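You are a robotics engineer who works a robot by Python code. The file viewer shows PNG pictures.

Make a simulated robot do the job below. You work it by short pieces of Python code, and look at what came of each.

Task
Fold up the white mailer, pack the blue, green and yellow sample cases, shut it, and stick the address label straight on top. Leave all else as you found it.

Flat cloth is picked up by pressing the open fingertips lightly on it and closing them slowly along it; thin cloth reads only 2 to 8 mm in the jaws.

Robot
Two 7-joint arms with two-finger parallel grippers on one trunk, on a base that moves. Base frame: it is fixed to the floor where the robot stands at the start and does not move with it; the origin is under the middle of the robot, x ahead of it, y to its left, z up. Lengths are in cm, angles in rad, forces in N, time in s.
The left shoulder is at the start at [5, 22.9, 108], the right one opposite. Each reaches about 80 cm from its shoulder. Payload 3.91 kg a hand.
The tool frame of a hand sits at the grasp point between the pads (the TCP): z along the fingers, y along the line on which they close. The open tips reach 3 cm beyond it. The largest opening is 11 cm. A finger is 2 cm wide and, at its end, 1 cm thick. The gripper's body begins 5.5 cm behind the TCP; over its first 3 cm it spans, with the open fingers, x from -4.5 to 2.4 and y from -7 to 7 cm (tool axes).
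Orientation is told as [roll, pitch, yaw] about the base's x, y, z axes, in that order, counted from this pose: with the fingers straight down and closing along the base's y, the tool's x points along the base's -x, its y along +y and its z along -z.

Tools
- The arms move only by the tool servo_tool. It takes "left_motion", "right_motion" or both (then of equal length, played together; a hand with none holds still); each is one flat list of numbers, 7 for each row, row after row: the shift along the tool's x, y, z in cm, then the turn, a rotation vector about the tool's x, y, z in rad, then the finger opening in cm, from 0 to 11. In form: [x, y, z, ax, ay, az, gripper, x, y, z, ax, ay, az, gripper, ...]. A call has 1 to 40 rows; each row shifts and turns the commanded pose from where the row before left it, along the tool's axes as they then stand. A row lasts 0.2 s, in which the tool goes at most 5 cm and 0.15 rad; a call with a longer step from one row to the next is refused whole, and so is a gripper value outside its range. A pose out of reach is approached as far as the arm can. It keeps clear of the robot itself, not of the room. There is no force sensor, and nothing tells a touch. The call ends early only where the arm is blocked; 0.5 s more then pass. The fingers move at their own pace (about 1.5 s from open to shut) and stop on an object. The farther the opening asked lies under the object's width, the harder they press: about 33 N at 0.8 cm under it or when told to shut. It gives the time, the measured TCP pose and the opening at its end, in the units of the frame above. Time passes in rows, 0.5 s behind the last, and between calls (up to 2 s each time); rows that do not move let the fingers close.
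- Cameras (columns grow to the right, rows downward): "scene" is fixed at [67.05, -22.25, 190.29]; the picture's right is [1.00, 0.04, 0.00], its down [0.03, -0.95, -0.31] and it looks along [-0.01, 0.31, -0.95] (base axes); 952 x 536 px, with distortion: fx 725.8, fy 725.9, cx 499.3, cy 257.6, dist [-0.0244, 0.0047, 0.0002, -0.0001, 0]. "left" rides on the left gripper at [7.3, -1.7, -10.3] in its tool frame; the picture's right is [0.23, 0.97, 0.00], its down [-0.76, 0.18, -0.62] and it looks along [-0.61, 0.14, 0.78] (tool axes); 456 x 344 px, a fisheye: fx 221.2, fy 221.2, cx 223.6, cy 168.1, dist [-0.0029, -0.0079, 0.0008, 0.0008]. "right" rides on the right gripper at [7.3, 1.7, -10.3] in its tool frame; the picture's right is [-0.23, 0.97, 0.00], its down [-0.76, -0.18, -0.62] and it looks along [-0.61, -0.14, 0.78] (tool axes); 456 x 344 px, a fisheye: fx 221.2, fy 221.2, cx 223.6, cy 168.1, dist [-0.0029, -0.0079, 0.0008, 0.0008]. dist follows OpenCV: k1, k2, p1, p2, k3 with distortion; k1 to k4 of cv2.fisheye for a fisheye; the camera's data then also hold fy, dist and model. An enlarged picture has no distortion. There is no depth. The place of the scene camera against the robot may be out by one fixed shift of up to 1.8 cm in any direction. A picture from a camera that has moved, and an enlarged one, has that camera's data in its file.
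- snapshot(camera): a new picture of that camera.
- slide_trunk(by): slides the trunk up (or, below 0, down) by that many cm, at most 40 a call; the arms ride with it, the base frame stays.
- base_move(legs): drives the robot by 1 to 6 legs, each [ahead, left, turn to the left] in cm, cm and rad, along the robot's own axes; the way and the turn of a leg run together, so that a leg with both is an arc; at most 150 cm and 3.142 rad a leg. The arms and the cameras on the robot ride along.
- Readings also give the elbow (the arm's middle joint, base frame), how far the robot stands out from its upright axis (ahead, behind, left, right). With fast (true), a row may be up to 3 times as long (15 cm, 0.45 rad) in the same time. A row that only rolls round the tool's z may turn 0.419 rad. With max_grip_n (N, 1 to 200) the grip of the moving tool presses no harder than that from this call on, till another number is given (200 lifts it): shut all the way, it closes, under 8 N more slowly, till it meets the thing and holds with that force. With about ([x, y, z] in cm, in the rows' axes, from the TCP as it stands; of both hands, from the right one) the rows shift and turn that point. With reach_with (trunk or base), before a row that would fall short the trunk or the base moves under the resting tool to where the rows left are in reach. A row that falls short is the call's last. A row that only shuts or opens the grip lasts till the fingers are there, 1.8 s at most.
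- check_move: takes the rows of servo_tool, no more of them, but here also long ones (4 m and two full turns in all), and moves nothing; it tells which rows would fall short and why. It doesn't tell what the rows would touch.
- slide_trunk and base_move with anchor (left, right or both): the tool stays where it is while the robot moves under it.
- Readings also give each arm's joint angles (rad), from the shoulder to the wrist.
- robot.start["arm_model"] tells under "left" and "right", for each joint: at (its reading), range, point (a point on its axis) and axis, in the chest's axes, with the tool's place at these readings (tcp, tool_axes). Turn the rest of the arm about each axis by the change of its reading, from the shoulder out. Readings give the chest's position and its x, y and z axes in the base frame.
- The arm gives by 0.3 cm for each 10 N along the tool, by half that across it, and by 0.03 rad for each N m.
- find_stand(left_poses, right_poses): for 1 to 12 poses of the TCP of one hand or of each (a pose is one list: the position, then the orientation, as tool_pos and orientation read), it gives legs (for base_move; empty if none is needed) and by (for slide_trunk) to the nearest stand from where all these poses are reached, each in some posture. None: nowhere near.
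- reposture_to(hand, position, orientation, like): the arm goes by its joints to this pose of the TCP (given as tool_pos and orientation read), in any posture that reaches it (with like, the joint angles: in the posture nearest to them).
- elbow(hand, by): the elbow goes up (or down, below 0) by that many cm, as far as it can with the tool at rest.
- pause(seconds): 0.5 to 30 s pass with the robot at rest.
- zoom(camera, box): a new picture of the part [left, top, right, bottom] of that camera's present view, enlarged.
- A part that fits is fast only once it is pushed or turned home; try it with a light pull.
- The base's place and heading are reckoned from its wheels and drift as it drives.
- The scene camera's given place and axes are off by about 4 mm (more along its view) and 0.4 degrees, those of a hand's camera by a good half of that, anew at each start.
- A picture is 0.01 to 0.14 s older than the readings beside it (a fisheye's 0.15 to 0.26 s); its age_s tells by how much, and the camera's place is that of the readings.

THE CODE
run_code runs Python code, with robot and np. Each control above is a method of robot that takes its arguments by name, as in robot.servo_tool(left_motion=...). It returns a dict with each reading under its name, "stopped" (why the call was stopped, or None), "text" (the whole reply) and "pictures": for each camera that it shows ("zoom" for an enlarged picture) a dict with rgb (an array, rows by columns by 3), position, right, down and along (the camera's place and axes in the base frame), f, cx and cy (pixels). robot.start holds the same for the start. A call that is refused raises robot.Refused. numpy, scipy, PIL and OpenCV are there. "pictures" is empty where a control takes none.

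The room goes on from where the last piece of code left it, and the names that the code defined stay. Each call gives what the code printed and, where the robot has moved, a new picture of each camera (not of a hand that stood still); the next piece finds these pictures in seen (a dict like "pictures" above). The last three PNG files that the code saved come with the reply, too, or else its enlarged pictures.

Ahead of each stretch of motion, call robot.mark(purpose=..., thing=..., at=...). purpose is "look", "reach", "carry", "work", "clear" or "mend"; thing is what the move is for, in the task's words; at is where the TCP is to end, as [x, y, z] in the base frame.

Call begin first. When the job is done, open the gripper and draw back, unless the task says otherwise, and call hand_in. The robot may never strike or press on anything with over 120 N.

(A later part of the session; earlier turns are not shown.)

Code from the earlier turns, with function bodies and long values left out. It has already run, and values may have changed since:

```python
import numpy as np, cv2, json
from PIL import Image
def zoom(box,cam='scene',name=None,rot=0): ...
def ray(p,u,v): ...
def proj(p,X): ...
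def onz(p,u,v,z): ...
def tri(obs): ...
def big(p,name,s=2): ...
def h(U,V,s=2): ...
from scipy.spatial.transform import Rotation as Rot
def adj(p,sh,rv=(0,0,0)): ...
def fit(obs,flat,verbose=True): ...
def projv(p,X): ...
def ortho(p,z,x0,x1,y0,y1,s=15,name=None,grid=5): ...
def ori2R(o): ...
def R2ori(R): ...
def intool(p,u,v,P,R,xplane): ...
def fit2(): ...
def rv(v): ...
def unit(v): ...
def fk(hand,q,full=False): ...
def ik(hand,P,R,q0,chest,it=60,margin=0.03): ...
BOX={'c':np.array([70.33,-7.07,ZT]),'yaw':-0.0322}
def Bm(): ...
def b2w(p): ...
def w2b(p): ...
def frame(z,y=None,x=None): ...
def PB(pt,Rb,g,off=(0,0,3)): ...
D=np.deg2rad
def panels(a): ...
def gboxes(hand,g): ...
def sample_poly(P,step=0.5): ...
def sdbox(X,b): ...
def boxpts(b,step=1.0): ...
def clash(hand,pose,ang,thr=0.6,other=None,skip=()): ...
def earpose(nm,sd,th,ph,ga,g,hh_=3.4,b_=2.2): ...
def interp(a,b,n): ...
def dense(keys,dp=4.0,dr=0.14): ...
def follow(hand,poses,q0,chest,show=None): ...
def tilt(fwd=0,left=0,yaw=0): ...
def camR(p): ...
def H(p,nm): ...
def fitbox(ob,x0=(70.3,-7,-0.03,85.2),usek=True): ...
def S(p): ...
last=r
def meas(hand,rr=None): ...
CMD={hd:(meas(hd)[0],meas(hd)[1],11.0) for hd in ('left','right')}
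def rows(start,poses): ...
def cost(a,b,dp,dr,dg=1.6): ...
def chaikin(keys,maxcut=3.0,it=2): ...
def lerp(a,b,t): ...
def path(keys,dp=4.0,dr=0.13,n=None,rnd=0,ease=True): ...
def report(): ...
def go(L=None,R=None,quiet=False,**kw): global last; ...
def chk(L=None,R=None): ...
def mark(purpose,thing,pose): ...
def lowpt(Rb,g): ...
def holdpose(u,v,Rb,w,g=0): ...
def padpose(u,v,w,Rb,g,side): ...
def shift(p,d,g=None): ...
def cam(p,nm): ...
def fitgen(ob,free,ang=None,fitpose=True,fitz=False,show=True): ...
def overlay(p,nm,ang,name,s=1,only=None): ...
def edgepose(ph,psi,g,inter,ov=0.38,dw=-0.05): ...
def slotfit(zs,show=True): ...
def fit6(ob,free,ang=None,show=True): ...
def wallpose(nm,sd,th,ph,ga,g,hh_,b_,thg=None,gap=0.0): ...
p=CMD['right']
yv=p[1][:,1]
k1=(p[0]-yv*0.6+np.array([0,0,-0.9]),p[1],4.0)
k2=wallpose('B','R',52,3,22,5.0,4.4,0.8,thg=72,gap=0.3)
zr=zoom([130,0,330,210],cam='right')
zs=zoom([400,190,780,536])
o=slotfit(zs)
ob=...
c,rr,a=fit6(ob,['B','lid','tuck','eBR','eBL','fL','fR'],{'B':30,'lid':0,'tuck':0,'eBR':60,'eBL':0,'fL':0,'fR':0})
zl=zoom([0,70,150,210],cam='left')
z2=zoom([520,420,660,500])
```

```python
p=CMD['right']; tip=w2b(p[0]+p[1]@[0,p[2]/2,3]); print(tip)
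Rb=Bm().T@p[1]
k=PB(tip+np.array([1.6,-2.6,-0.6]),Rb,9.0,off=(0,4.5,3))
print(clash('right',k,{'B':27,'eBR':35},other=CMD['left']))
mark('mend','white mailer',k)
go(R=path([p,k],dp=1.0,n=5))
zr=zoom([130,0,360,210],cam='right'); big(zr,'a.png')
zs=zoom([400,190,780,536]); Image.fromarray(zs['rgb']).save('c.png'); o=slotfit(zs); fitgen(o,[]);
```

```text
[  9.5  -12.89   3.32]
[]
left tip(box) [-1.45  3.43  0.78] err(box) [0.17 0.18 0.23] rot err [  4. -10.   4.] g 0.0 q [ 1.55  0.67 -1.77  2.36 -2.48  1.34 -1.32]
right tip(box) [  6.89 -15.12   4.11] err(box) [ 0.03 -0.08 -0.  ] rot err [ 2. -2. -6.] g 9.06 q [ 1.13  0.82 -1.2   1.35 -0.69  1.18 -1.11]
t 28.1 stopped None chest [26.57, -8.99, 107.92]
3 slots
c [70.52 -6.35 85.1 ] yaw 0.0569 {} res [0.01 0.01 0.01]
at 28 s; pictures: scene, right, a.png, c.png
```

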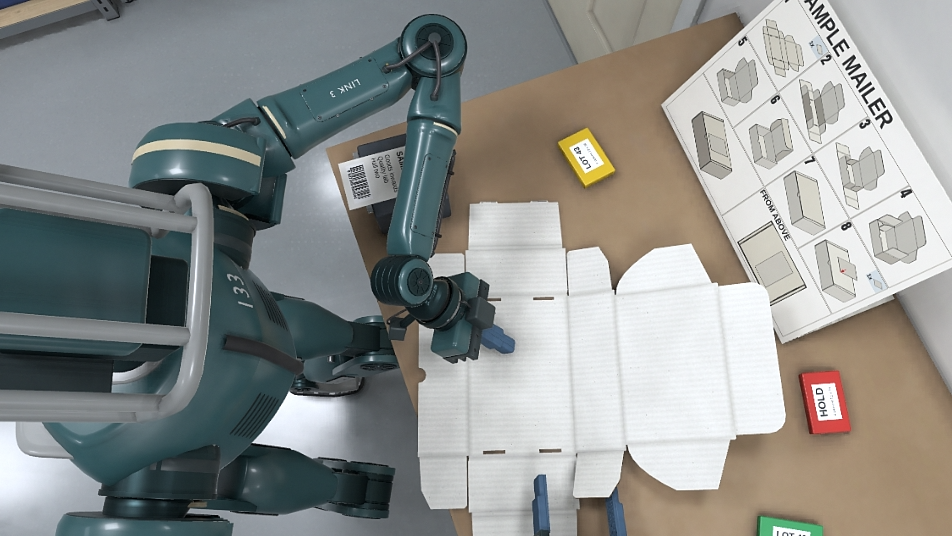

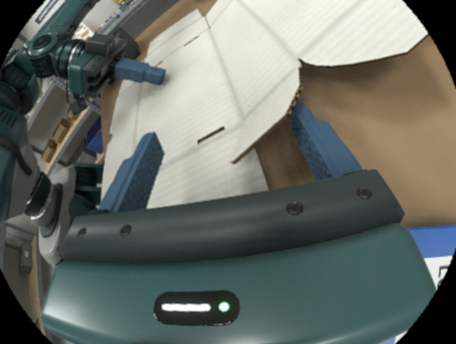

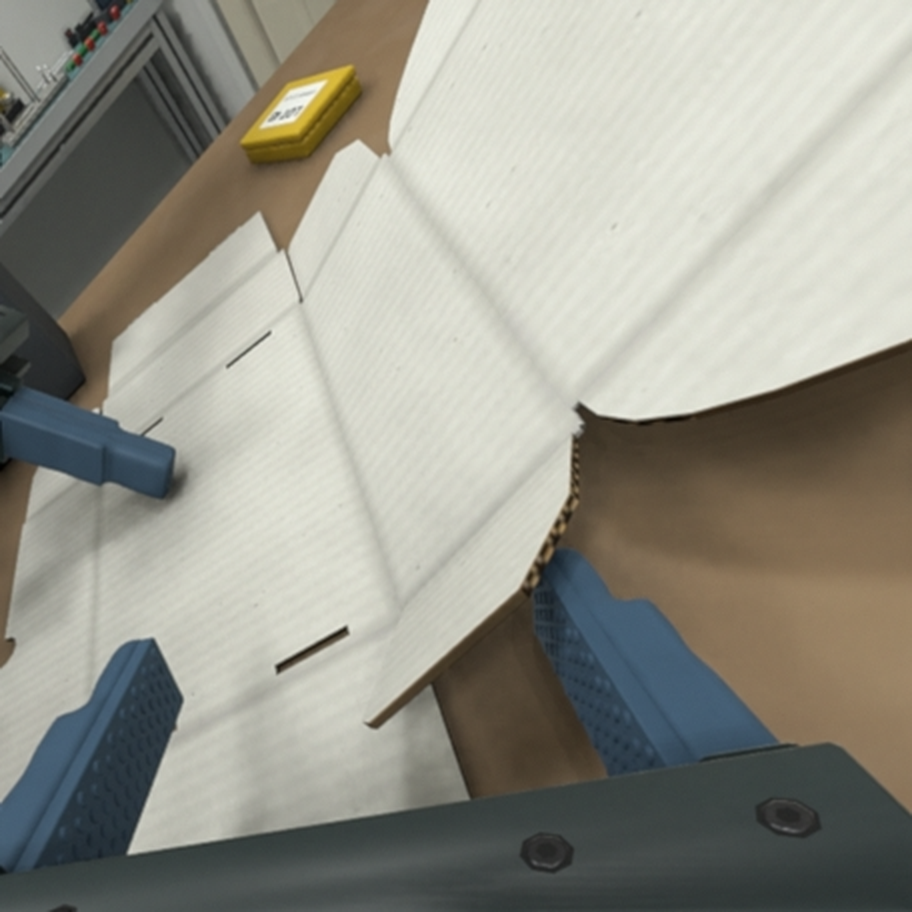

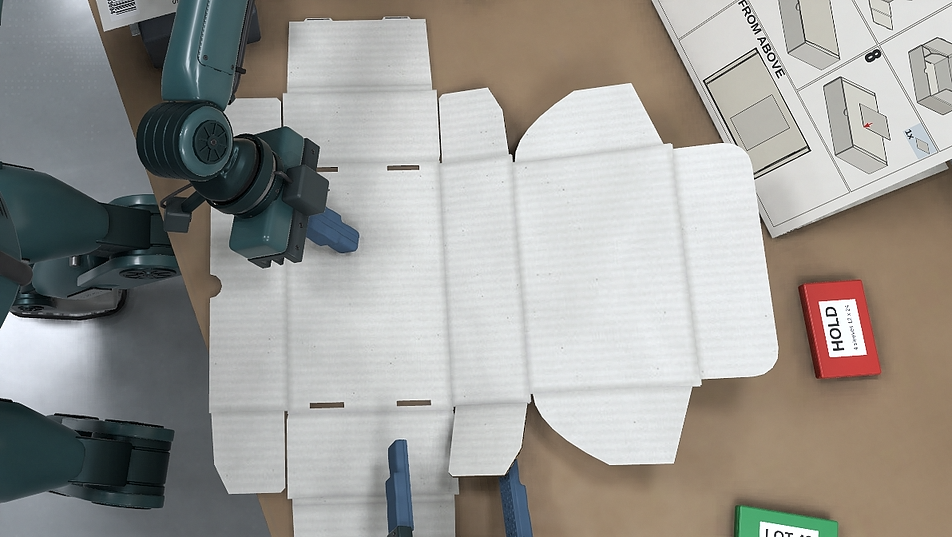

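```python
BOX['c']=np.array([70.52,-6.35,85.1]); BOX['yaw']=0.0569
ob=o+[('scene',zs,(672,144),('lid',2)),('scene',zs,(701,386),('lid',3)),('scene',zs,(631,83),('fL',7)),('scene',zs,(673,463),('fR',7)),('scene',zs,(610,465),('fR',6)),('scene',zs,(529,402),('B',3)),('scene',zs,(488,88),('eBL',3)),
('right',zr,h(582,432),('B',3)),('right',zr,h(530,587),('eBR',3)),('right',zr,h(373,726),('eBR',2)),('scene',zs,(504,475),('eBR',3)),('right',zr,h(249,349),(3.94,10.98)),('right',zr,h(312,650),(3.94,-10.98))]
c,yaw,a=fitgen(ob,['B','lid','eBR','eBL','fL','fR'],{'B':30,'lid':0,'tuck':0,'eBR':30,'eBL':0,'fL':0,'fR':0})
print(clash('right',meas('right'),a))
```

```text
c [70.39 -6.4  85.1 ] yaw 0.0518 {'B': 22.5, 'lid': -1.2, 'eBR': 29.7, 'eBL': -1.7, 'fL': 2.5, 'fR': -11.6} res [0.11 0.19 0.2  0.13 0.18 0.09 0.02 0.07 0.14 0.02 0.27 0.1  0.32 0.16 0.25 0.29]
[('tip+', 'eBR', 0.36)]
at 28 s; pictures: none, as the robot has not moved
```

```python
BOX['c']=np.array([70.48,-6.37,85.1]); BOX['yaw']=0.055
RL2=tilt(46,14)
Lh=holdpose(-0.3,-4.5,RL2,-0.62)
Lp=path([CMD['left'],shift(CMD['left'],(0,0,1.6)),shift(Lh,(0,0,2.0)),Lh],dp=2.5,rnd=0.8)
A0={'B':22.5,'eBR':30}
r1=wallpose('B','R',22.5,14,14,9.5,6.0,2.6,thg=48,gap=0.55)
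r2=wallpose('B','R',22.5,14,14,9.5,5.9,-1.7,thg=48,gap=0.55)
Rp=path([CMD['right'],r1,r2],dp=2.0,rnd=0.8,n=len(Lp))
for p in Rp[::2]+[Rp[-1]]: print(w2b(p[0]+p[1]@[0,p[2]/2,3]),clash('right',p,A0,other=Lh))
print(clash('left',Lh,{'B':130}),clash('left',Lh,{'B':135}))
chk(Lp,Rp)
seq=[(26,14,14,9.5,5.9,-1.7,50),(45,10,14,8,5.8,-1.7,58),(65,4,14,6,5.6,-1.7,70),(82,0,14,3.5,5.4,-1.7,82),(90,-6,14,1.4,5.3,-1.6,90),(100,-14,14,1.3,5.3,-1.6,100),(118,-24,14,1.3,5.3,-1.5,116),(135,-28,14,1.3,5.3,-1.5,130)]
KS=[wallpose('B','R',th,ph,ga,g,a_,b_,thg=tg) for th,ph,ga,g,a_,b_,tg in seq]
for s,p,e in zip(seq,KS,[30,30,30,24,2,-8,-17,-21]): print(s[0],clash('right',p,{'B':s[0],'eBR':e},other=Lh))
chk(R=Rp+path([r2]+KS))
```

```text
[ 11.32 -15.28   2.57] [('tip+', 'eBR', 0.49)]
[ 12.55 -14.39   2.08] []
[ 13.18 -11.85   1.78] [('tip+', 'B', 0.38), ('tip+', 'eBR', 0.32), ('tip+', 'fR', 0.59), ('tip+', 'table', 0.58)]
[13.13 -9.6   1.76] [('tip+', 'B', -0.22), ('tip+', 'eBR', -0.34), ('root+', 'eBR', -0.05), ('body', 'eBR', -0.08), ('tip+', 'lid', -0.02), ('tip+', 'fR', 0.11), ('root+', 'fR', 0.23), ('tip+', 'table', 0.56)]
[13.13 -9.6   1.76] [('tip+', 'B', -0.22), ('tip+', 'eBR', -0.34), ('root+', 'eBR', -0.05), ('body', 'eBR', -0.08), ('tip+', 'lid', -0.02), ('tip+', 'fR', 0.11), ('root+', 'fR', 0.23), ('tip+', 'table', 0.56)]
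[('tip+', 'base', -0.45), ('tip-', 'base', -0.39), ('tip+', 'table', -0.55), ('tip-', 'table', -0.38)] [('tip+', 'base', -0.45), ('tip-', 'base', -0.39), ('tip+', 'table', -0.55), ('tip-', 'table', -0.38)]
left 6 every row is in reach
right 7 every row is in reach
26 [('tip+', 'B', -0.52), ('tip+', 'eBR', -0.56), ('root+', 'eBR', -0.36), ('body', 'eBR', 0.11), ('tip+', 'lid', -0.21), ('tip+', 'fR', -0.05), ('root+', 'fR', 0.15)]
45 [('tip+', 'B', -0.47), ('tip+', 'eBR', -0.48), ('root+', 'eBR', -0.15), ('body', 'eBR', 0.37), ('tip+', 'lid', -0.08), ('tip+', 'fR', 0.06), ('root+', 'fR', 0.2)]
65 [('tip+', 'B', -0.2), ('tip+', 'eBR', -0.23), ('root+', 'eBR', 0.23), ('tip+', 'lid', 0.12), ('tip+', 'fR', 0.26), ('root+', 'fR', 0.4)]
82 [('tip+', 'B', -0.0), ('tip+', 'eBR', -0.0), ('root+', 'eBR', 0.35), ('tip+', 'lid', 0.32), ('tip+', 'fR', 0.46), ('root+', 'fR', 0.59)]
90 [('tip+', 'B', 0.01), ('tip+', 'eBR', 0.17), ('root+', 'eBR', 0.31), ('root-', 'eBR', 0.28), ('hold-', 'eBR', 0.21), ('body', 'eBR', 0.21), ('tip+', 'lid', 0.46)]
100 [('tip+', 'B', 0.03), ('tip+', 'eBR', 0.38), ('root+', 'eBR', 0.5), ('tip-', 'eBR', 0.59), ('root-', 'eBR', 0.15), ('hold-', 'eBR', 0.1), ('body', 'eBR', 0.24), ('tip+', 'lid', 0.52)]
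118 [('tip+', 'B', 0.0), ('tip-', 'B', 0.46), ('tip+', 'eBR', 0.59), ('tip-', 'eBR', 0.3), ('root-', 'eBR', -0.19), ('hold-', 'eBR', -0.03), ('body', 'eBR', 0.43)]
135 [('tip+', 'B', 0.0), ('tip-', 'B', 0.31), ('tip-', 'eBR', 0.15), ('root-', 'eBR', -0.32), ('hold-', 'eBR', 0.01), ('body', 'eBR', 0.45)]
right 21 every row is in reach
at 28 s; pictures: scene
```

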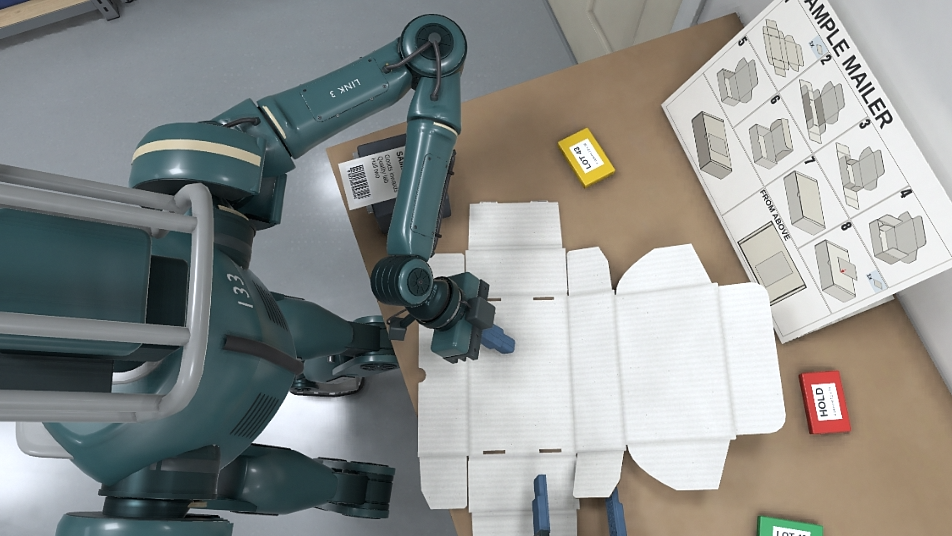

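```python
zb=zoom([330,150,456,344],cam='right'); 
OBS={'blue':(np.array([87.3,-34.4,85.85]),1.22,np.array([4.4,2.9,0.85])),
     'yellow':(np.array([80.1,27.5,85.85]),2.12,np.array([4.4,2.9,0.85])),
     'green':(np.array([107.2,-27.6,85.85]),-0.1,np.array([4.4,2.9,0.85])),
     'disp':(np.array([52.3,20.9,88.8]),0.325,np.array([5.6,5.8,3.8]))}
def obst(hand,pose,thr=1.0):
    P,R,g=pose; out=[]
    for n,b in gboxes(hand,g).items():
        X=boxpts(b,1.0)@R.T+P
        for k,(c,yw,hf) in OBS.items():
            d=sdbox((X-c)@rv([0,0,yw]),np.stack([-hf,hf],1)).min()
            if d<thr: out.append((n,k,round(float(d),2)))
    return out
def wallpose2(nm,sd,th,ph,ga,g,hh_,b_,thg,gap=0.0):
    dl=D(thg-th); ph2=ph-np.rad2deg(np.arcsin(np.sin(D(ga))*np.sin(dl)/np.cos(D(ga))))
    return wallpose(nm,sd,th,ph2,ga,g,hh_,b_,thg=thg,gap=gap+abs(np.sin(dl)))
for ga,tg,ph in [(20,35,3),(25,35,6),(25,30,8),(30,35,6),(20,28,10)]:
    p=wallpose2('B','R',22.5,ph,ga,10.5,6.0,-0.9,tg,gap=0.45)
    print(ga,tg,ph,clash('right',p,A0,other=Lh),obst('right',p))
```

```text
20 35 3 [('tip+', 'B', 0.43), ('tip+', 'eBR', 0.49), ('tip+', 'lid', 0.43), ('tip+', 'fR', 0.35), ('root+', 'fR', 0.35), ('tip+', 'table', 0.46), ('root+', 'table', 0.55)] [('body', 'blue', 0.52)]
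25 35 6 [('tip+', 'B', 0.41), ('tip+', 'eBR', 0.46), ('tip+', 'lid', 0.42), ('tip+', 'fR', 0.22), ('root+', 'fR', 0.17), ('tip+', 'table', 0.49)] []
25 30 8 [('tip+', 'B', 0.36), ('tip+', 'eBR', 0.39), ('tip+', 'lid', 0.42), ('tip+', 'fR', 0.16), ('root+', 'fR', 0.09)] []
30 35 6 [('tip+', 'B', 0.42), ('tip+', 'eBR', 0.48), ('tip+', 'lid', 0.42), ('tip+', 'fR', 0.22), ('root+', 'fR', 0.08), ('body', 'fR', 0.33), ('tip+', 'table', 0.5)] []
20 28 10 [('tip+', 'B', 0.31), ('tip+', 'eBR', 0.33), ('tip+', 'lid', 0.42), ('tip+', 'fR', 0.13), ('root+', 'fR', 0.13)] []
at 28 s; pictures: 086_zoom.png
```

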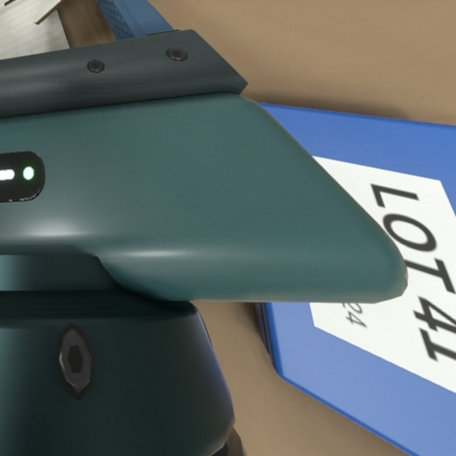

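```python
def cost(a,b,dp,dr,dg=1.25):
    w=Rot.from_matrix(a[1].T@b[1]).magnitude()
    return max(np.linalg.norm(b[0]-a[0])/dp,w/dr,abs(b[2]-a[2])/dg,1e-6)
r1=wallpose2('B','R',22.5,6,22,10.5,6.0,3.2,35,gap=0.5)
r2=wallpose2('B','R',22.5,6,22,10.5,6.0,-0.9,35,gap=0.45)
Rp=path([CMD['right'],shift(r1,(0,0,0)),r2],dp=2.0,rnd=0.8,n=9)
for p in Rp: print(w2b(p[0]+p[1]@[0,p[2]/2,3]),clash('right',p,A0,thr=0.3,other=Lh),obst('right',p,0.6))
seq=[(26,6,22,10.5,5.9,-0.9,38),(45,3,20,9,5.7,-0.9,52),(65,0,17,7,5.5,-0.9,68),(82,-2,15,4.0,5.3,-0.9,82),(89,-6,14,1.4,5.2,-0.9,89)]
KS=[wallpose2('B','R',th,ph,ga,g,a_,b_,tg) for th,ph,ga,g,a_,b_,tg in seq]
for s,p,e in zip(seq,KS,[30,30,30,28,3]): print(s[0],clash('right',p,{'B':s[0],'eBR':e},thr=0.3,other=Lh),obst('right',p))
Rp2=path([r2]+KS,dr=0.11)
Lp=path([CMD['left'],shift(CMD['left'],(0,0,1.6)),shift(Lh,(0,0,2.0)),Lh],dp=2.5,rnd=0.8,n=9)
chk(Lp,Rp+Rp2)
```

```text
[ 11.23 -15.42   2.58] [] []
[ 11.73 -15.25   2.35] [] []
[ 12.17 -15.08   2.14] [] []
[ 12.56 -14.91   1.95] [] [('body', 'blue', 0.43)]
[ 12.89 -14.64   1.8 ] [] [('body', 'blue', 0.18)]
[ 13.18 -14.1    1.68] [] [('body', 'blue', 0.13)]
[ 13.28 -12.56   1.66] [] [('body', 'blue', 0.42)]
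[ 13.27 -11.15   1.68] [] []
[ 13.27 -10.4    1.69] [('tip+', 'fR', 0.22), ('root+', 'fR', 0.21)] []
26 [('tip+', 'B', -0.06), ('tip+', 'eBR', -0.01), ('tip+', 'lid', -0.0), ('tip+', 'fR', -0.03), ('root+', 'fR', 0.06)] []
45 [('tip+', 'B', -0.05), ('tip+', 'eBR', -0.03), ('tip+', 'lid', 0.18), ('tip+', 'fR', 0.2)] []
65 [('tip+', 'B', 0.01), ('tip+', 'eBR', 0.0)] []
82 [('tip+', 'B', -0.0), ('tip+', 'eBR', 0.03)] []
89 [('tip+', 'B', -0.01), ('tip+', 'eBR', 0.09), ('root-', 'eBR', 0.19), ('hold-', 'eBR', 0.16)] []
left 9 every row is in reach
right 20 every row is in reach
at 28 s; pictures: scene
```

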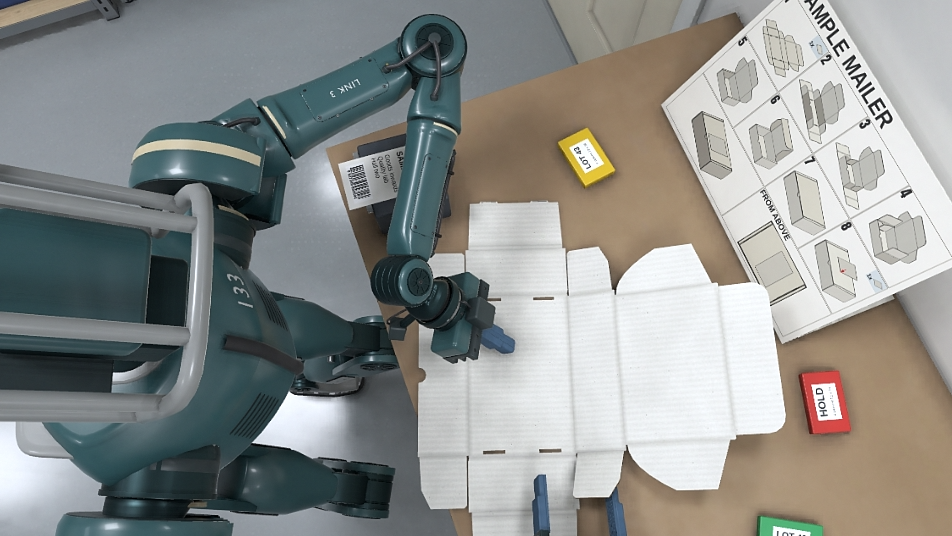

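```python
r1=wallpose2('B','R',22.5,15,22,10.5,5.8,2.0,46,gap=0.2)
r2=wallpose2('B','R',22.5,7,22,10.5,6.0,-0.9,37,gap=0.4)
Rp=path([CMD['right'],r1,r2],dp=2.0,rnd=0.8,n=9)
bad=[obst('right',p,0.8)+clash('right',p,A0,thr=0.1,other=Lh) for p in Rp]; print(bad)
if not any(bad):
    Rp2=path([r2]+KS,dr=0.11)
    mark('work','white mailer',Rp2[-1])
    go(Lp,Rp+Rp2)
    zr=zoom([130,0,360,210],cam='right'); big(zr,'a.png')
    zs=zoom([400,190,780,536]); Image.fromarray(zs['rgb']).save('c.png'); o=slotfit(zs); fitgen(o,[]);
```

```text
[[], [], [], [], [], [], [], [], []]
left tip(box) [-0.18 -4.4   0.93] err(box) [0.08 0.1  0.66] rot err [ -2. -19.   5.] g 0.0 q [ 1.51  0.29 -1.78  2.15 -2.57  1.57 -1.13]
right tip(box) [  6.94 -10.64   5.41] err(box) [-0.   -0.17  0.09] rot err [ 6. -7. -6.] g 1.46 q [ 1.06  0.67 -1.09  1.25 -0.67  1.26 -1.48]
t 32.5 stopped None chest [26.42, -9.03, 108.12]
2 slots
c [70.4  -6.49 85.1 ] yaw 0.0480 {} res [0.01 0.01]
at 32 s; pictures: scene, right, left, a.png, c.png
```

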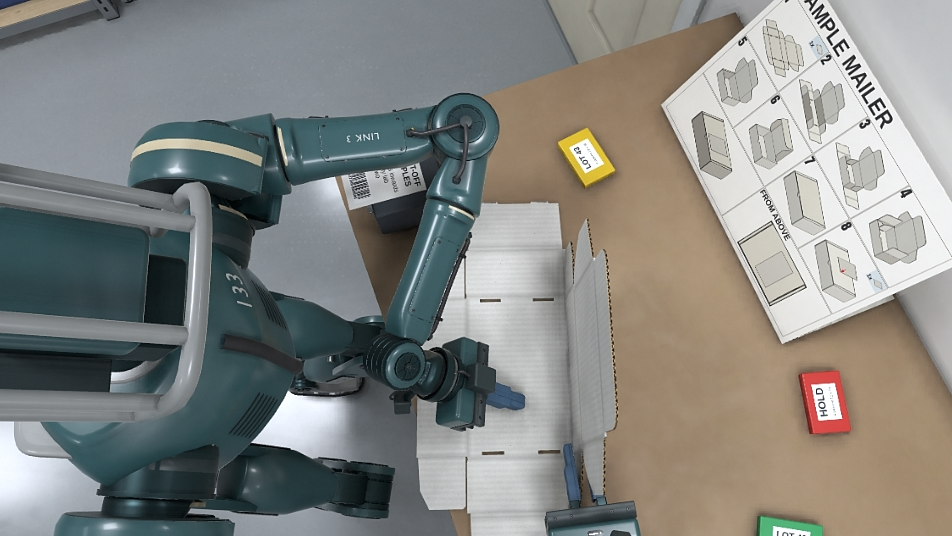

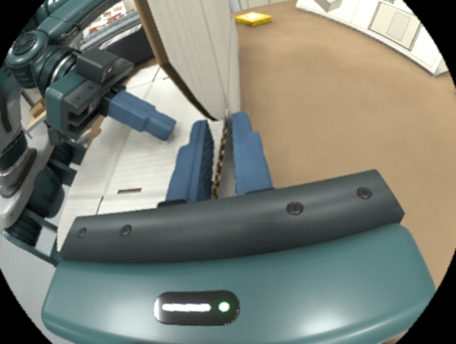

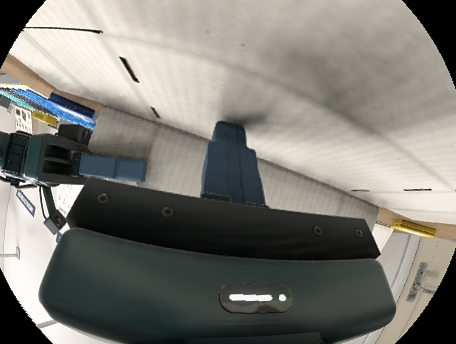

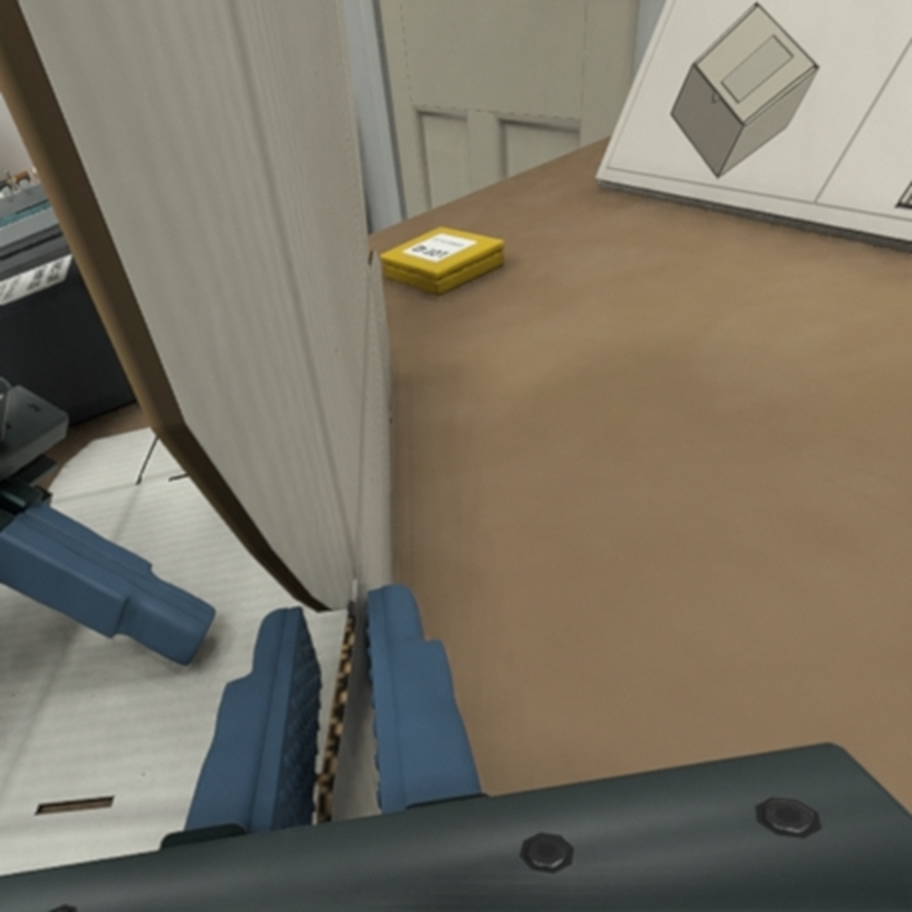

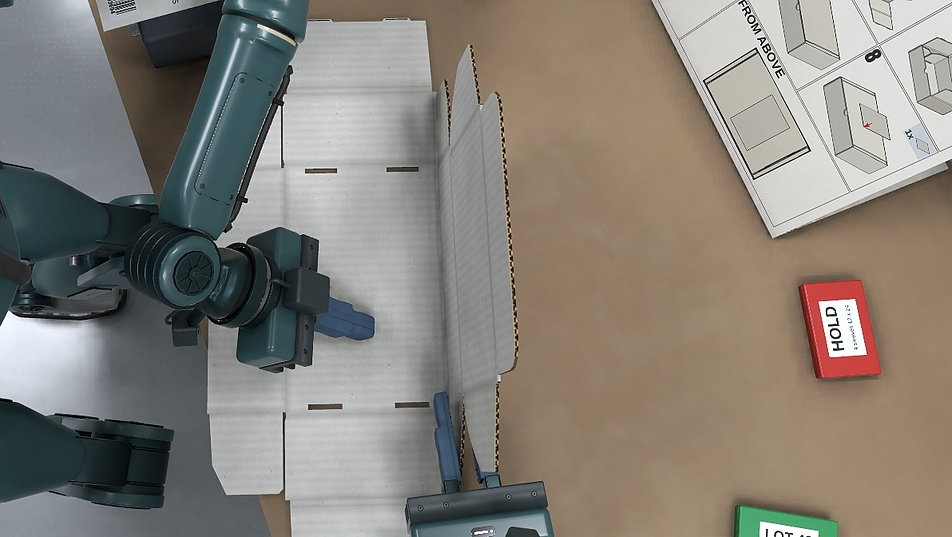

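```python
BOX['c']=np.array([70.4,-6.49,85.1]); BOX['yaw']=0.048
seq=[(100,-14,14,1.3,5.2,-0.9,100),(118,-23,14,1.3,5.2,-0.9,117),(137,-26,14,1.3,5.2,-0.9,134)]
KS=[wallpose2('B','R',th,ph,ga,g,a_,b_,tg) for th,ph,ga,g,a_,b_,tg in seq]
for s,p,e in zip(seq,KS,[-5,-14,-17]): print(s[0],clash('right',p,{'B':s[0],'eBR':e},thr=0.5,other=Lh),obst('right',p))
print(w2b(last['left_elbow']))
Rp=path([CMD['right']]+KS,dr=0.11); chk(R=Rp)
mark('work','white mailer',Rp[-1])
go(R=Rp)
zr=zoom([130,0,360,210],cam='right'); big(zr,'a.png')
zs=zoom([380,190,760,536]); Image.fromarray(zs['rgb']).save('c.png')
```

```text
100 [('tip+', 'B', -0.02), ('tip+', 'eBR', 0.21), ('root+', 'eBR', 0.48), ('root-', 'eBR', -0.02), ('hold-', 'eBR', 0.08)] []
118 [('tip+', 'B', -0.01), ('tip+', 'eBR', 0.34), ('tip-', 'eBR', 0.42), ('root-', 'eBR', -0.1), ('hold-', 'eBR', 0.11)] []
137 [('tip+', 'B', 0.03), ('tip+', 'eBR', 0.38), ('tip-', 'eBR', 0.35), ('root-', 'eBR', -0.14), ('hold-', 'eBR', 0.1)] []
[-7.02 27.46 20.65]
right 10 every row is in reach
left tip(box) [-0.06 -4.29  0.93] err(box) [0.08 0.1  0.66] rot err [ -4. -19.   3.] g 0.0 q [ 1.51  0.29 -1.78  2.15 -2.57  1.57 -1.13]
right tip(box) [  3.51 -10.65   3.72] err(box) [0.18 0.02 0.37] rot err [ 2. -7. -6.] g 1.35 q [ 1.05  0.75 -1.06  1.48 -0.94  1.24 -2.08]
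t 34.9 stopped None chest [26.42, -9.02, 108.1]
at 35 s; pictures: scene, right, a.png, c.png
```

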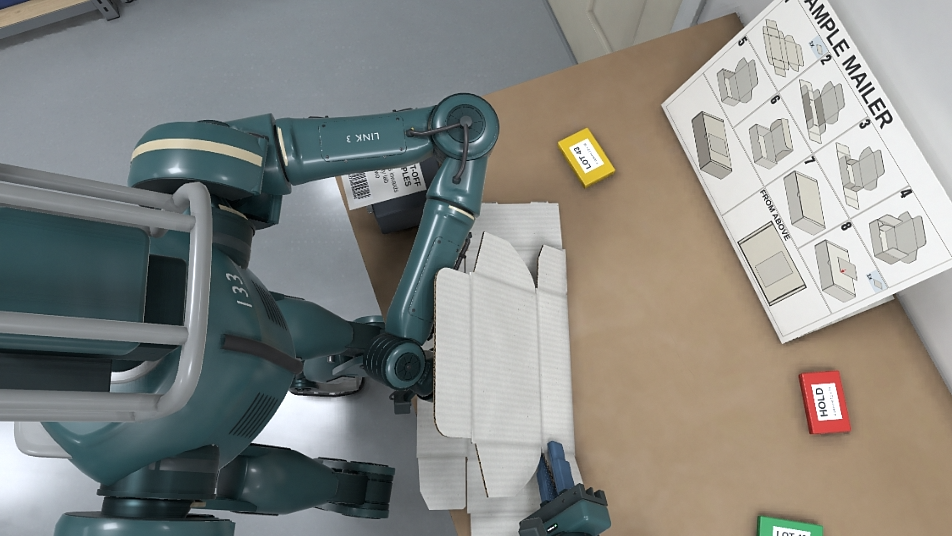

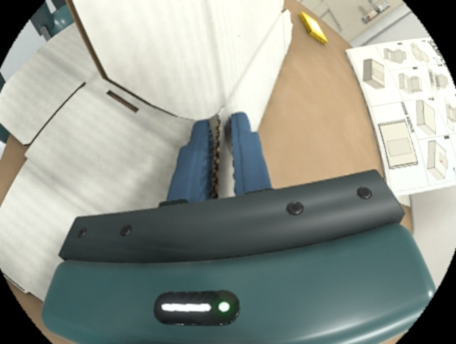

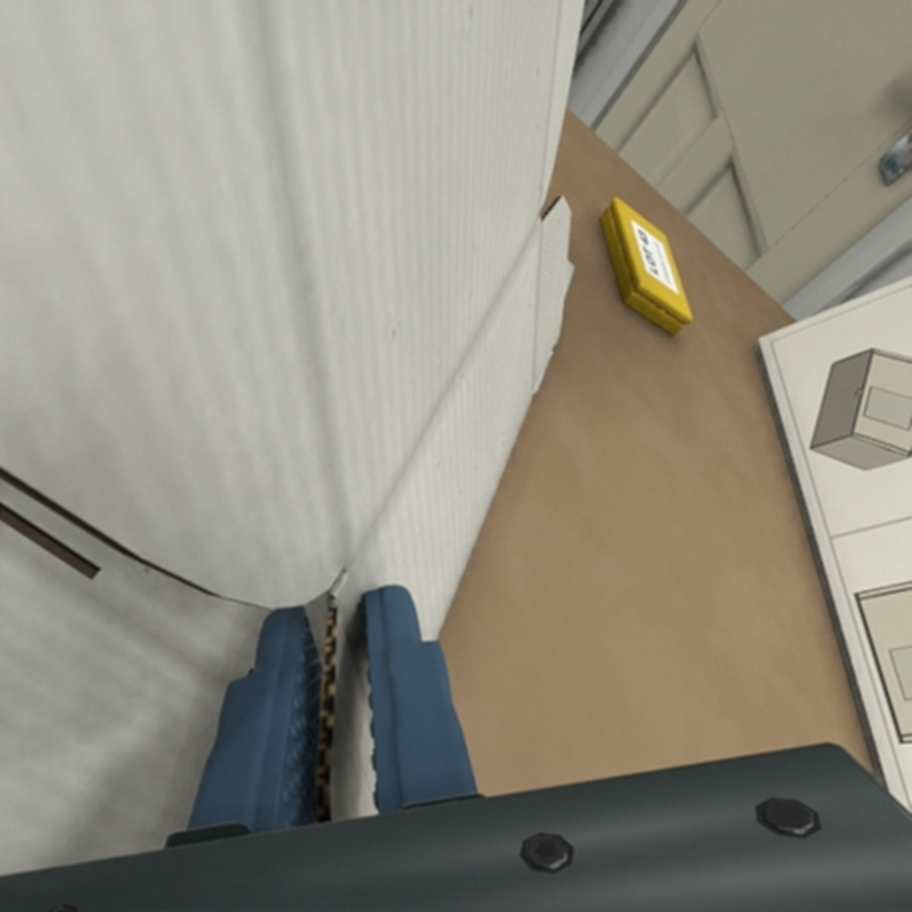

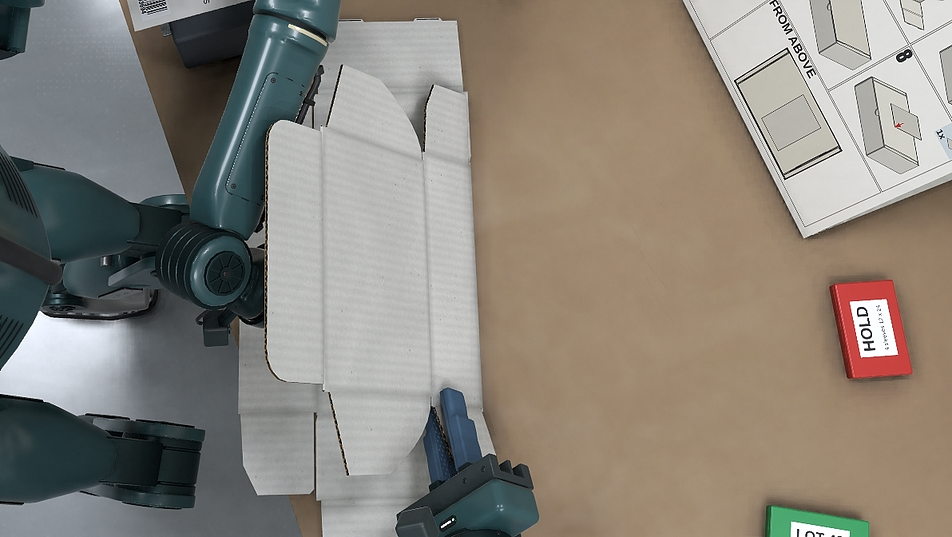

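```python
ob=[('scene',zs,(321,127),('lid',2)),('scene',zs,(324,391),('lid',3)),('scene',zs,(342,65),('fL',7)),('scene',zs,(348,475),('fR',7)),('scene',zs,(432,405),('B',3)),('scene',zs,(434,85),('eBL',3)),('scene',zs,(469,161),(7.46,11.4)),('scene',zs,(483,411),(7.46,-11.4))]
c,yaw,a=fitgen(ob,['B','lid','eBL','fL','fR'],{'B':130,'lid':0,'tuck':0,'eBR':30,'eBL':0,'fL':0,'fR':0})
for th,ph,tg,hh_ in [(146,-27,141,5.4),(154,-28,146,5.6),(158,-30,148,5.7)]:
    p=wallpose2('B','R',th,ph,14,1.3,hh_,-0.9,tg); print(th,clash('right',p,{'B':th-3,'eBR':-19,'lid':126-th},thr=0.8,other=Lh)); chk(R=path([CMD['right'],p]))
```

```text
c [70.45 -6.54 85.1 ] yaw 0.0561 {'B': 133.9, 'lid': -6.1, 'eBL': -2.9, 'fL': -0.4, 'fR': 1.4} res [0.1  0.02 0.05 0.03 0.13 0.14 0.3  0.2 ]
146 [('tip+', 'B', -0.19), ('tip+', 'eBR', 0.19), ('root+', 'eBR', 0.44), ('tip-', 'eBR', 0.65), ('root-', 'eBR', 0.23), ('hold-', 'eBR', 0.27), ('tip+', 'lid', 0.5), ('tip+', 'fR', 0.69)]
right 3 every row is in reach
154 [('tip-', 'base', 0.45), ('tip+', 'B', -0.13), ('tip-', 'B', 0.77), ('tip+', 'eBR', 0.19), ('root+', 'eBR', 0.49), ('tip-', 'eBR', 0.56), ('root-', 'eBR', 0.15), ('hold-', 'eBR', 0.32), ('tip+', 'lid', 0.33), ('tip+', 'fR', 0.52), ('tip-', 'oR', 0.48), ('body', 'iR', 0.27), ('tip-', 'table', 0.74), ('body', 'table', 0.55)]
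right 3 every row is in reach
158 [('tip-', 'base', 0.27), ('tip+', 'B', -0.09), ('tip-', 'B', 0.67), ('tip+', 'eBR', 0.2), ('root+', 'eBR', 0.58), ('tip-', 'eBR', 0.44), ('root-', 'eBR', -0.05), ('hold-', 'eBR', 0.32), ('tip+', 'lid', 0.26), ('tip+', 'fR', 0.43), ('tip-', 'fR', 0.73), ('root-', 'fR', 0.76), ('tip-', 'oR', 0.2), ('body', 'iR', 0.19), ('tip-', 'table', 0.48), ('body', 'table', 0.48)]
right 4 every row is in reach
at 35 s; pictures: scene
```

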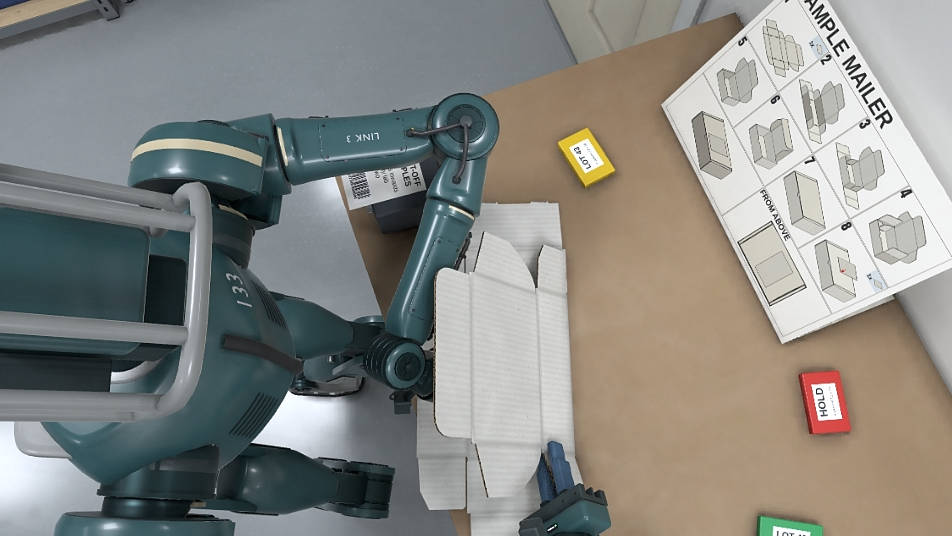

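```python
pk=wallpose2('B','R',154,-28,14,1.3,5.6,-0.9,145)
Rp=path([CMD['right'],pk],dr=0.07,n=4)+[pk]*3
back=[wallpose2('B','R',th,ph,ga,g,a_,b_,tg) for th,ph,ga,g,a_,b_,tg in [(137,-26,14,1.4,5.4,-0.9,134),(118,-20,14,2.0,5.3,-0.9,117),(95,-10,15,3.5,5.3,-0.7,98),(66,-4,18,6,5.3,-0.5,80)]]
for p,th in zip(back,[134,118,95,90]): print(clash('right',p,{'B':th,'eBR':-8},thr=0.2,other=Lh),obst('right',p))
mark('work','white mailer',pk)
go(R=Rp+path([pk]+back,dr=0.12))
zr=zoom([130,0,360,210],cam='right'); big(zr,'a.png')
zs=zoom([380,190,760,536]); Image.fromarray(zs['rgb']).save('c.png'); o=slotfit(zs); fitgen(o,[]);
```

```text
[('tip+', 'B', -0.21), ('tip+', 'eBR', 0.17), ('root-', 'eBR', -0.43)] []
[('tip+', 'B', -0.01)] []
[('tip+', 'B', -0.02), ('tip+', 'eBR', 0.13)] []
[] []
left tip(box) [-0.15 -4.52  1.01] err(box) [ 0.01 -0.13  0.75] rot err [ -5. -13.   1.] g 0.0 q [ 1.51  0.29 -1.78  2.15 -2.57  1.56 -1.13]
right tip(box) [  7.06 -11.27   5.4 ] err(box) [ 0.08 -0.03  0.07] rot err [ 2. -1. -1.] g 5.97 q [ 1.13  0.64 -1.15  1.16 -0.66  1.38 -1.35]
t 39.1 stopped None chest [26.4, -9.04, 108.12]
3 slots
c [70.25 -6.55 85.1 ] yaw 0.0350 {} res [0.03 0.02 0.03]
at 39 s; pictures: scene, right, a.png, c.png
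```

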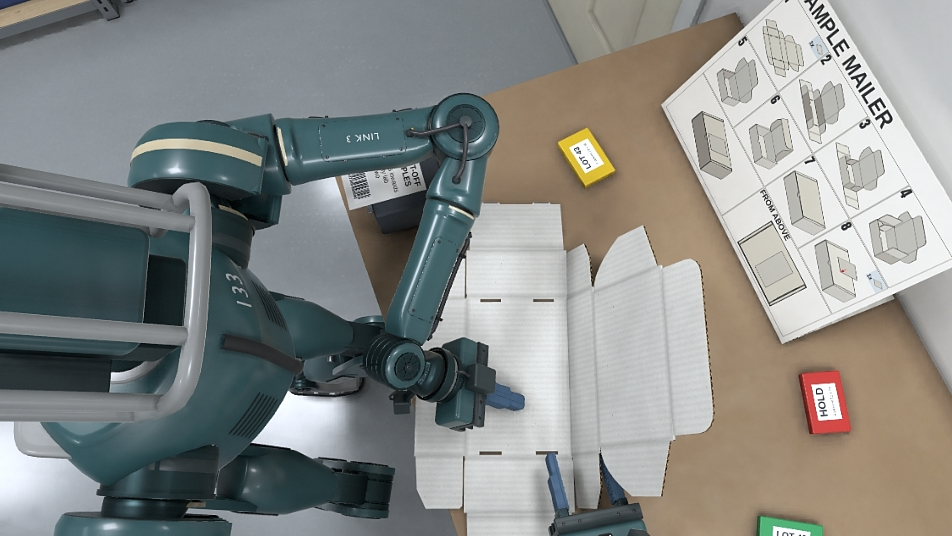

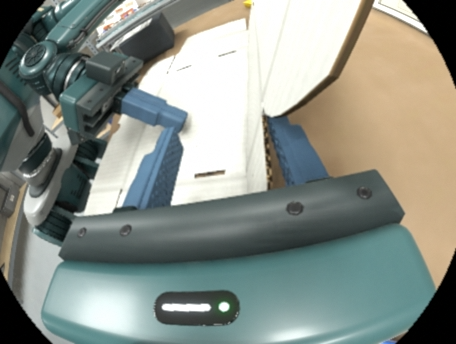

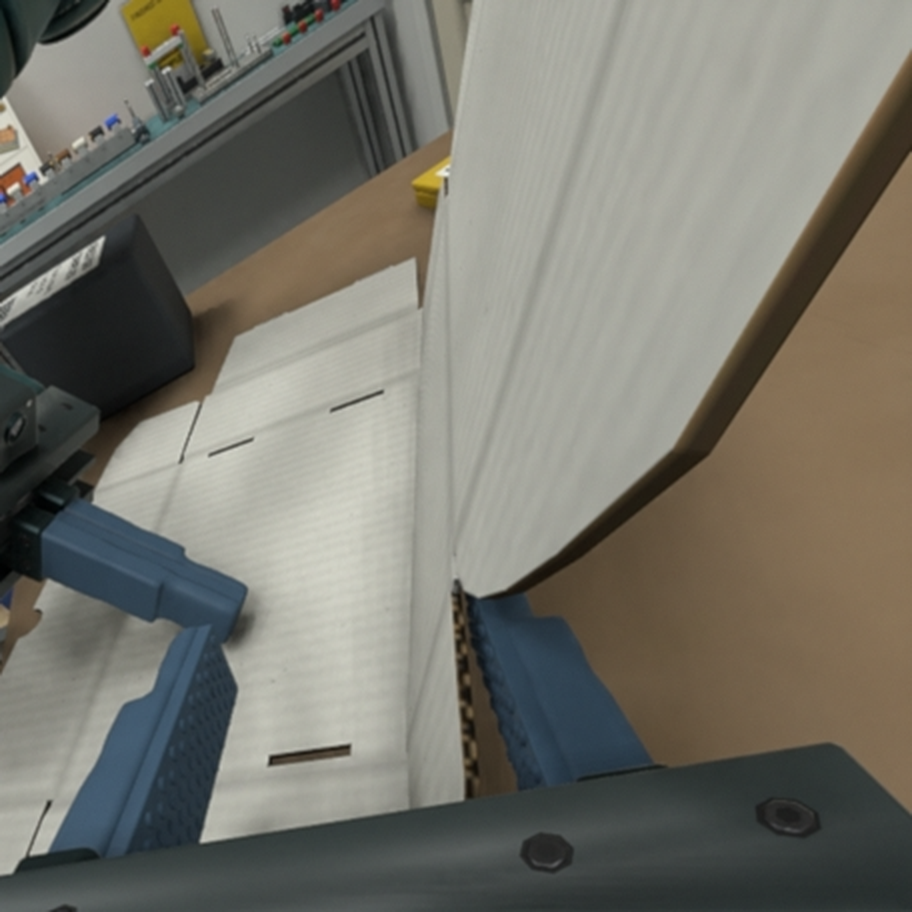

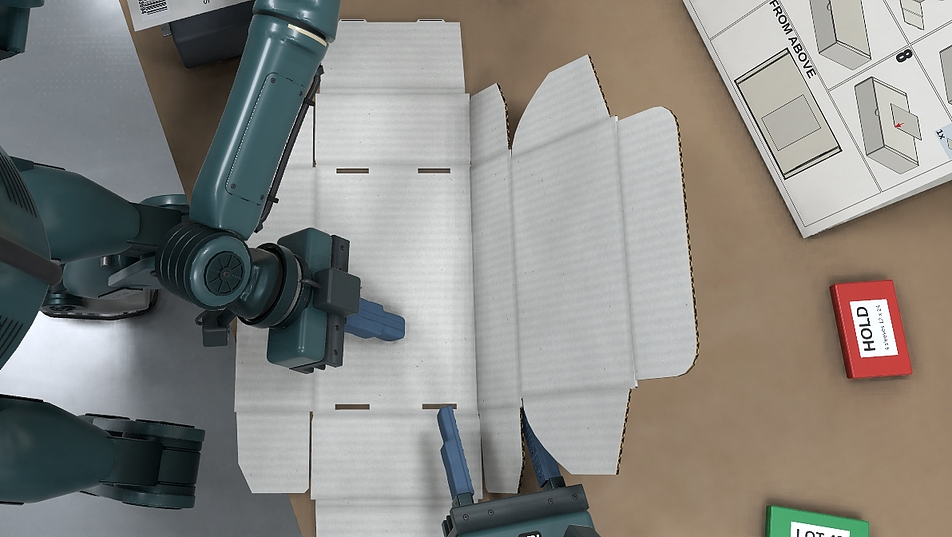

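```python
BOX['c']=np.array([70.25,-6.55,85.1]); BOX['yaw']=0.035
ob=o+[('scene',zs,(616,117),('lid',2)),('scene',zs,(637,387),('lid',3)),('scene',zs,(587,55),('fL',7)),('scene',zs,(617,474),('fR',7)),('scene',zs,(571,474),('fR',6)),('scene',zs,(522,407),('B',3)),('scene',zs,(497,84),('eBL',3)),('scene',zs,(512,493),('eBR',3)),('right',zr,h(458,590),('B',3))]
c,yaw,a=fitgen(ob,['B','lid','eBR','eBL','fL','fR'],{'B':65,'lid':0,'tuck':0,'eBR':0,'eBL':0,'fL':0,'fR':0})
print(clash('right',meas('right'),a))
z1=zoom([235,85,315,165],cam='right'); big(z1,'a.png')
z2=zoom([540,430,680,520]); Image.fromarray(z2['rgb']).save('b.png')
```

```text
c [70.21 -6.61 85.1 ] yaw 0.0310 {'B': 64.7, 'lid': -3.0, 'eBR': 0.4, 'eBL': -0.5, 'fL': 1.5, 'fR': -0.1} res [0.08 0.08 0.1  0.13 0.06 0.05 0.08 0.07 0.11 0.12 0.07 0.26]
[('tip+', 'B', 0.15), ('tip+', 'eBR', 0.19), ('root+', 'eBR', 0.51), ('tip+', 'lid', 0.49), ('tip+', 'fR', 0.54)]
at 39 s; pictures: a.png, b.png
```

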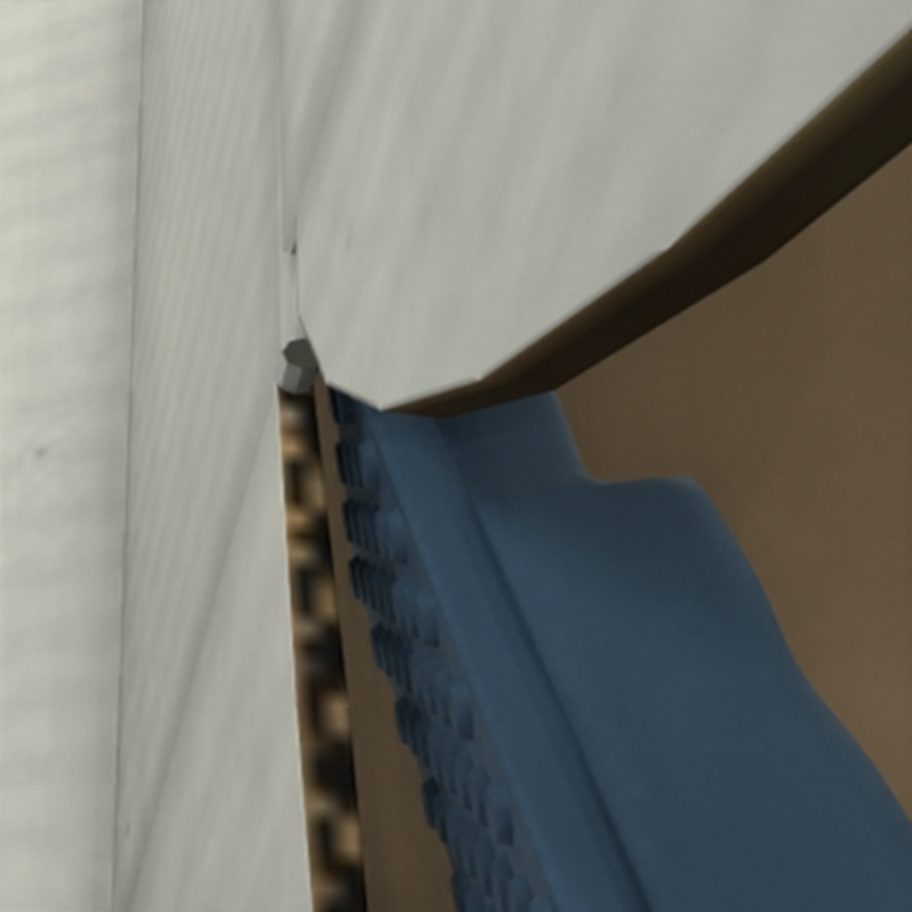

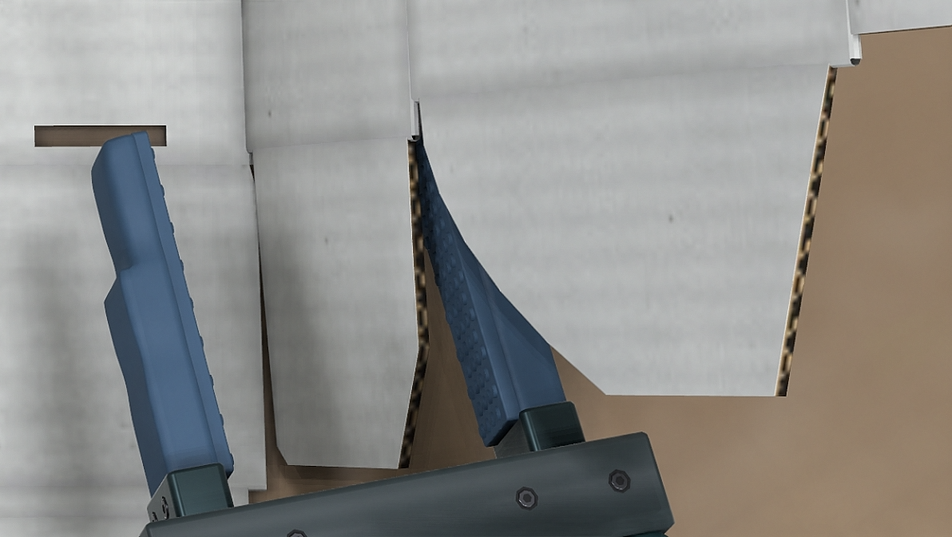

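```python
BOX['c']=np.array([70.23,-6.57,85.1]); BOX['yaw']=0.033
k=wallpose2('B','R',44,-2,22,7,5.4,-0.3,62)
print(clash('right',k,{'B':55},thr=0.3,other=Lh),obst('right',k))
mark('clear','white mailer',k)
go(R=path([CMD['right'],k],dr=0.1))
zr=zoom([130,0,360,210],cam='right'); big(zr,'a.png')
zs=zoom([380,190,760,536]); Image.fromarray(zs['rgb']).save('c.png'); o=slotfit(zs); fitgen(o,[]);
```

```text
[] []
left tip(box) [ 0.1  -4.45  1.01] err(box) [ 0.02 -0.13  0.75] rot err [ -5. -13.   1.] g 0.0 q [ 1.51  0.29 -1.78  2.15 -2.57  1.56 -1.13]
right tip(box) [  8.54 -11.52   5.11] err(box) [-0.02  0.03 -0.07] rot err [ 5. -6. -2.] g 6.99 q [ 1.2   0.51 -1.21  0.89 -0.62  1.58 -1.15]
t 41.6 stopped None chest [26.4, -9.04, 108.12]
4 slots
c [70.25 -6.55 85.1 ] yaw 0.0344 {} res [0.03 0.02 0.03 0.01]
at 42 s; pictures: scene, right, a.png, c.png
```

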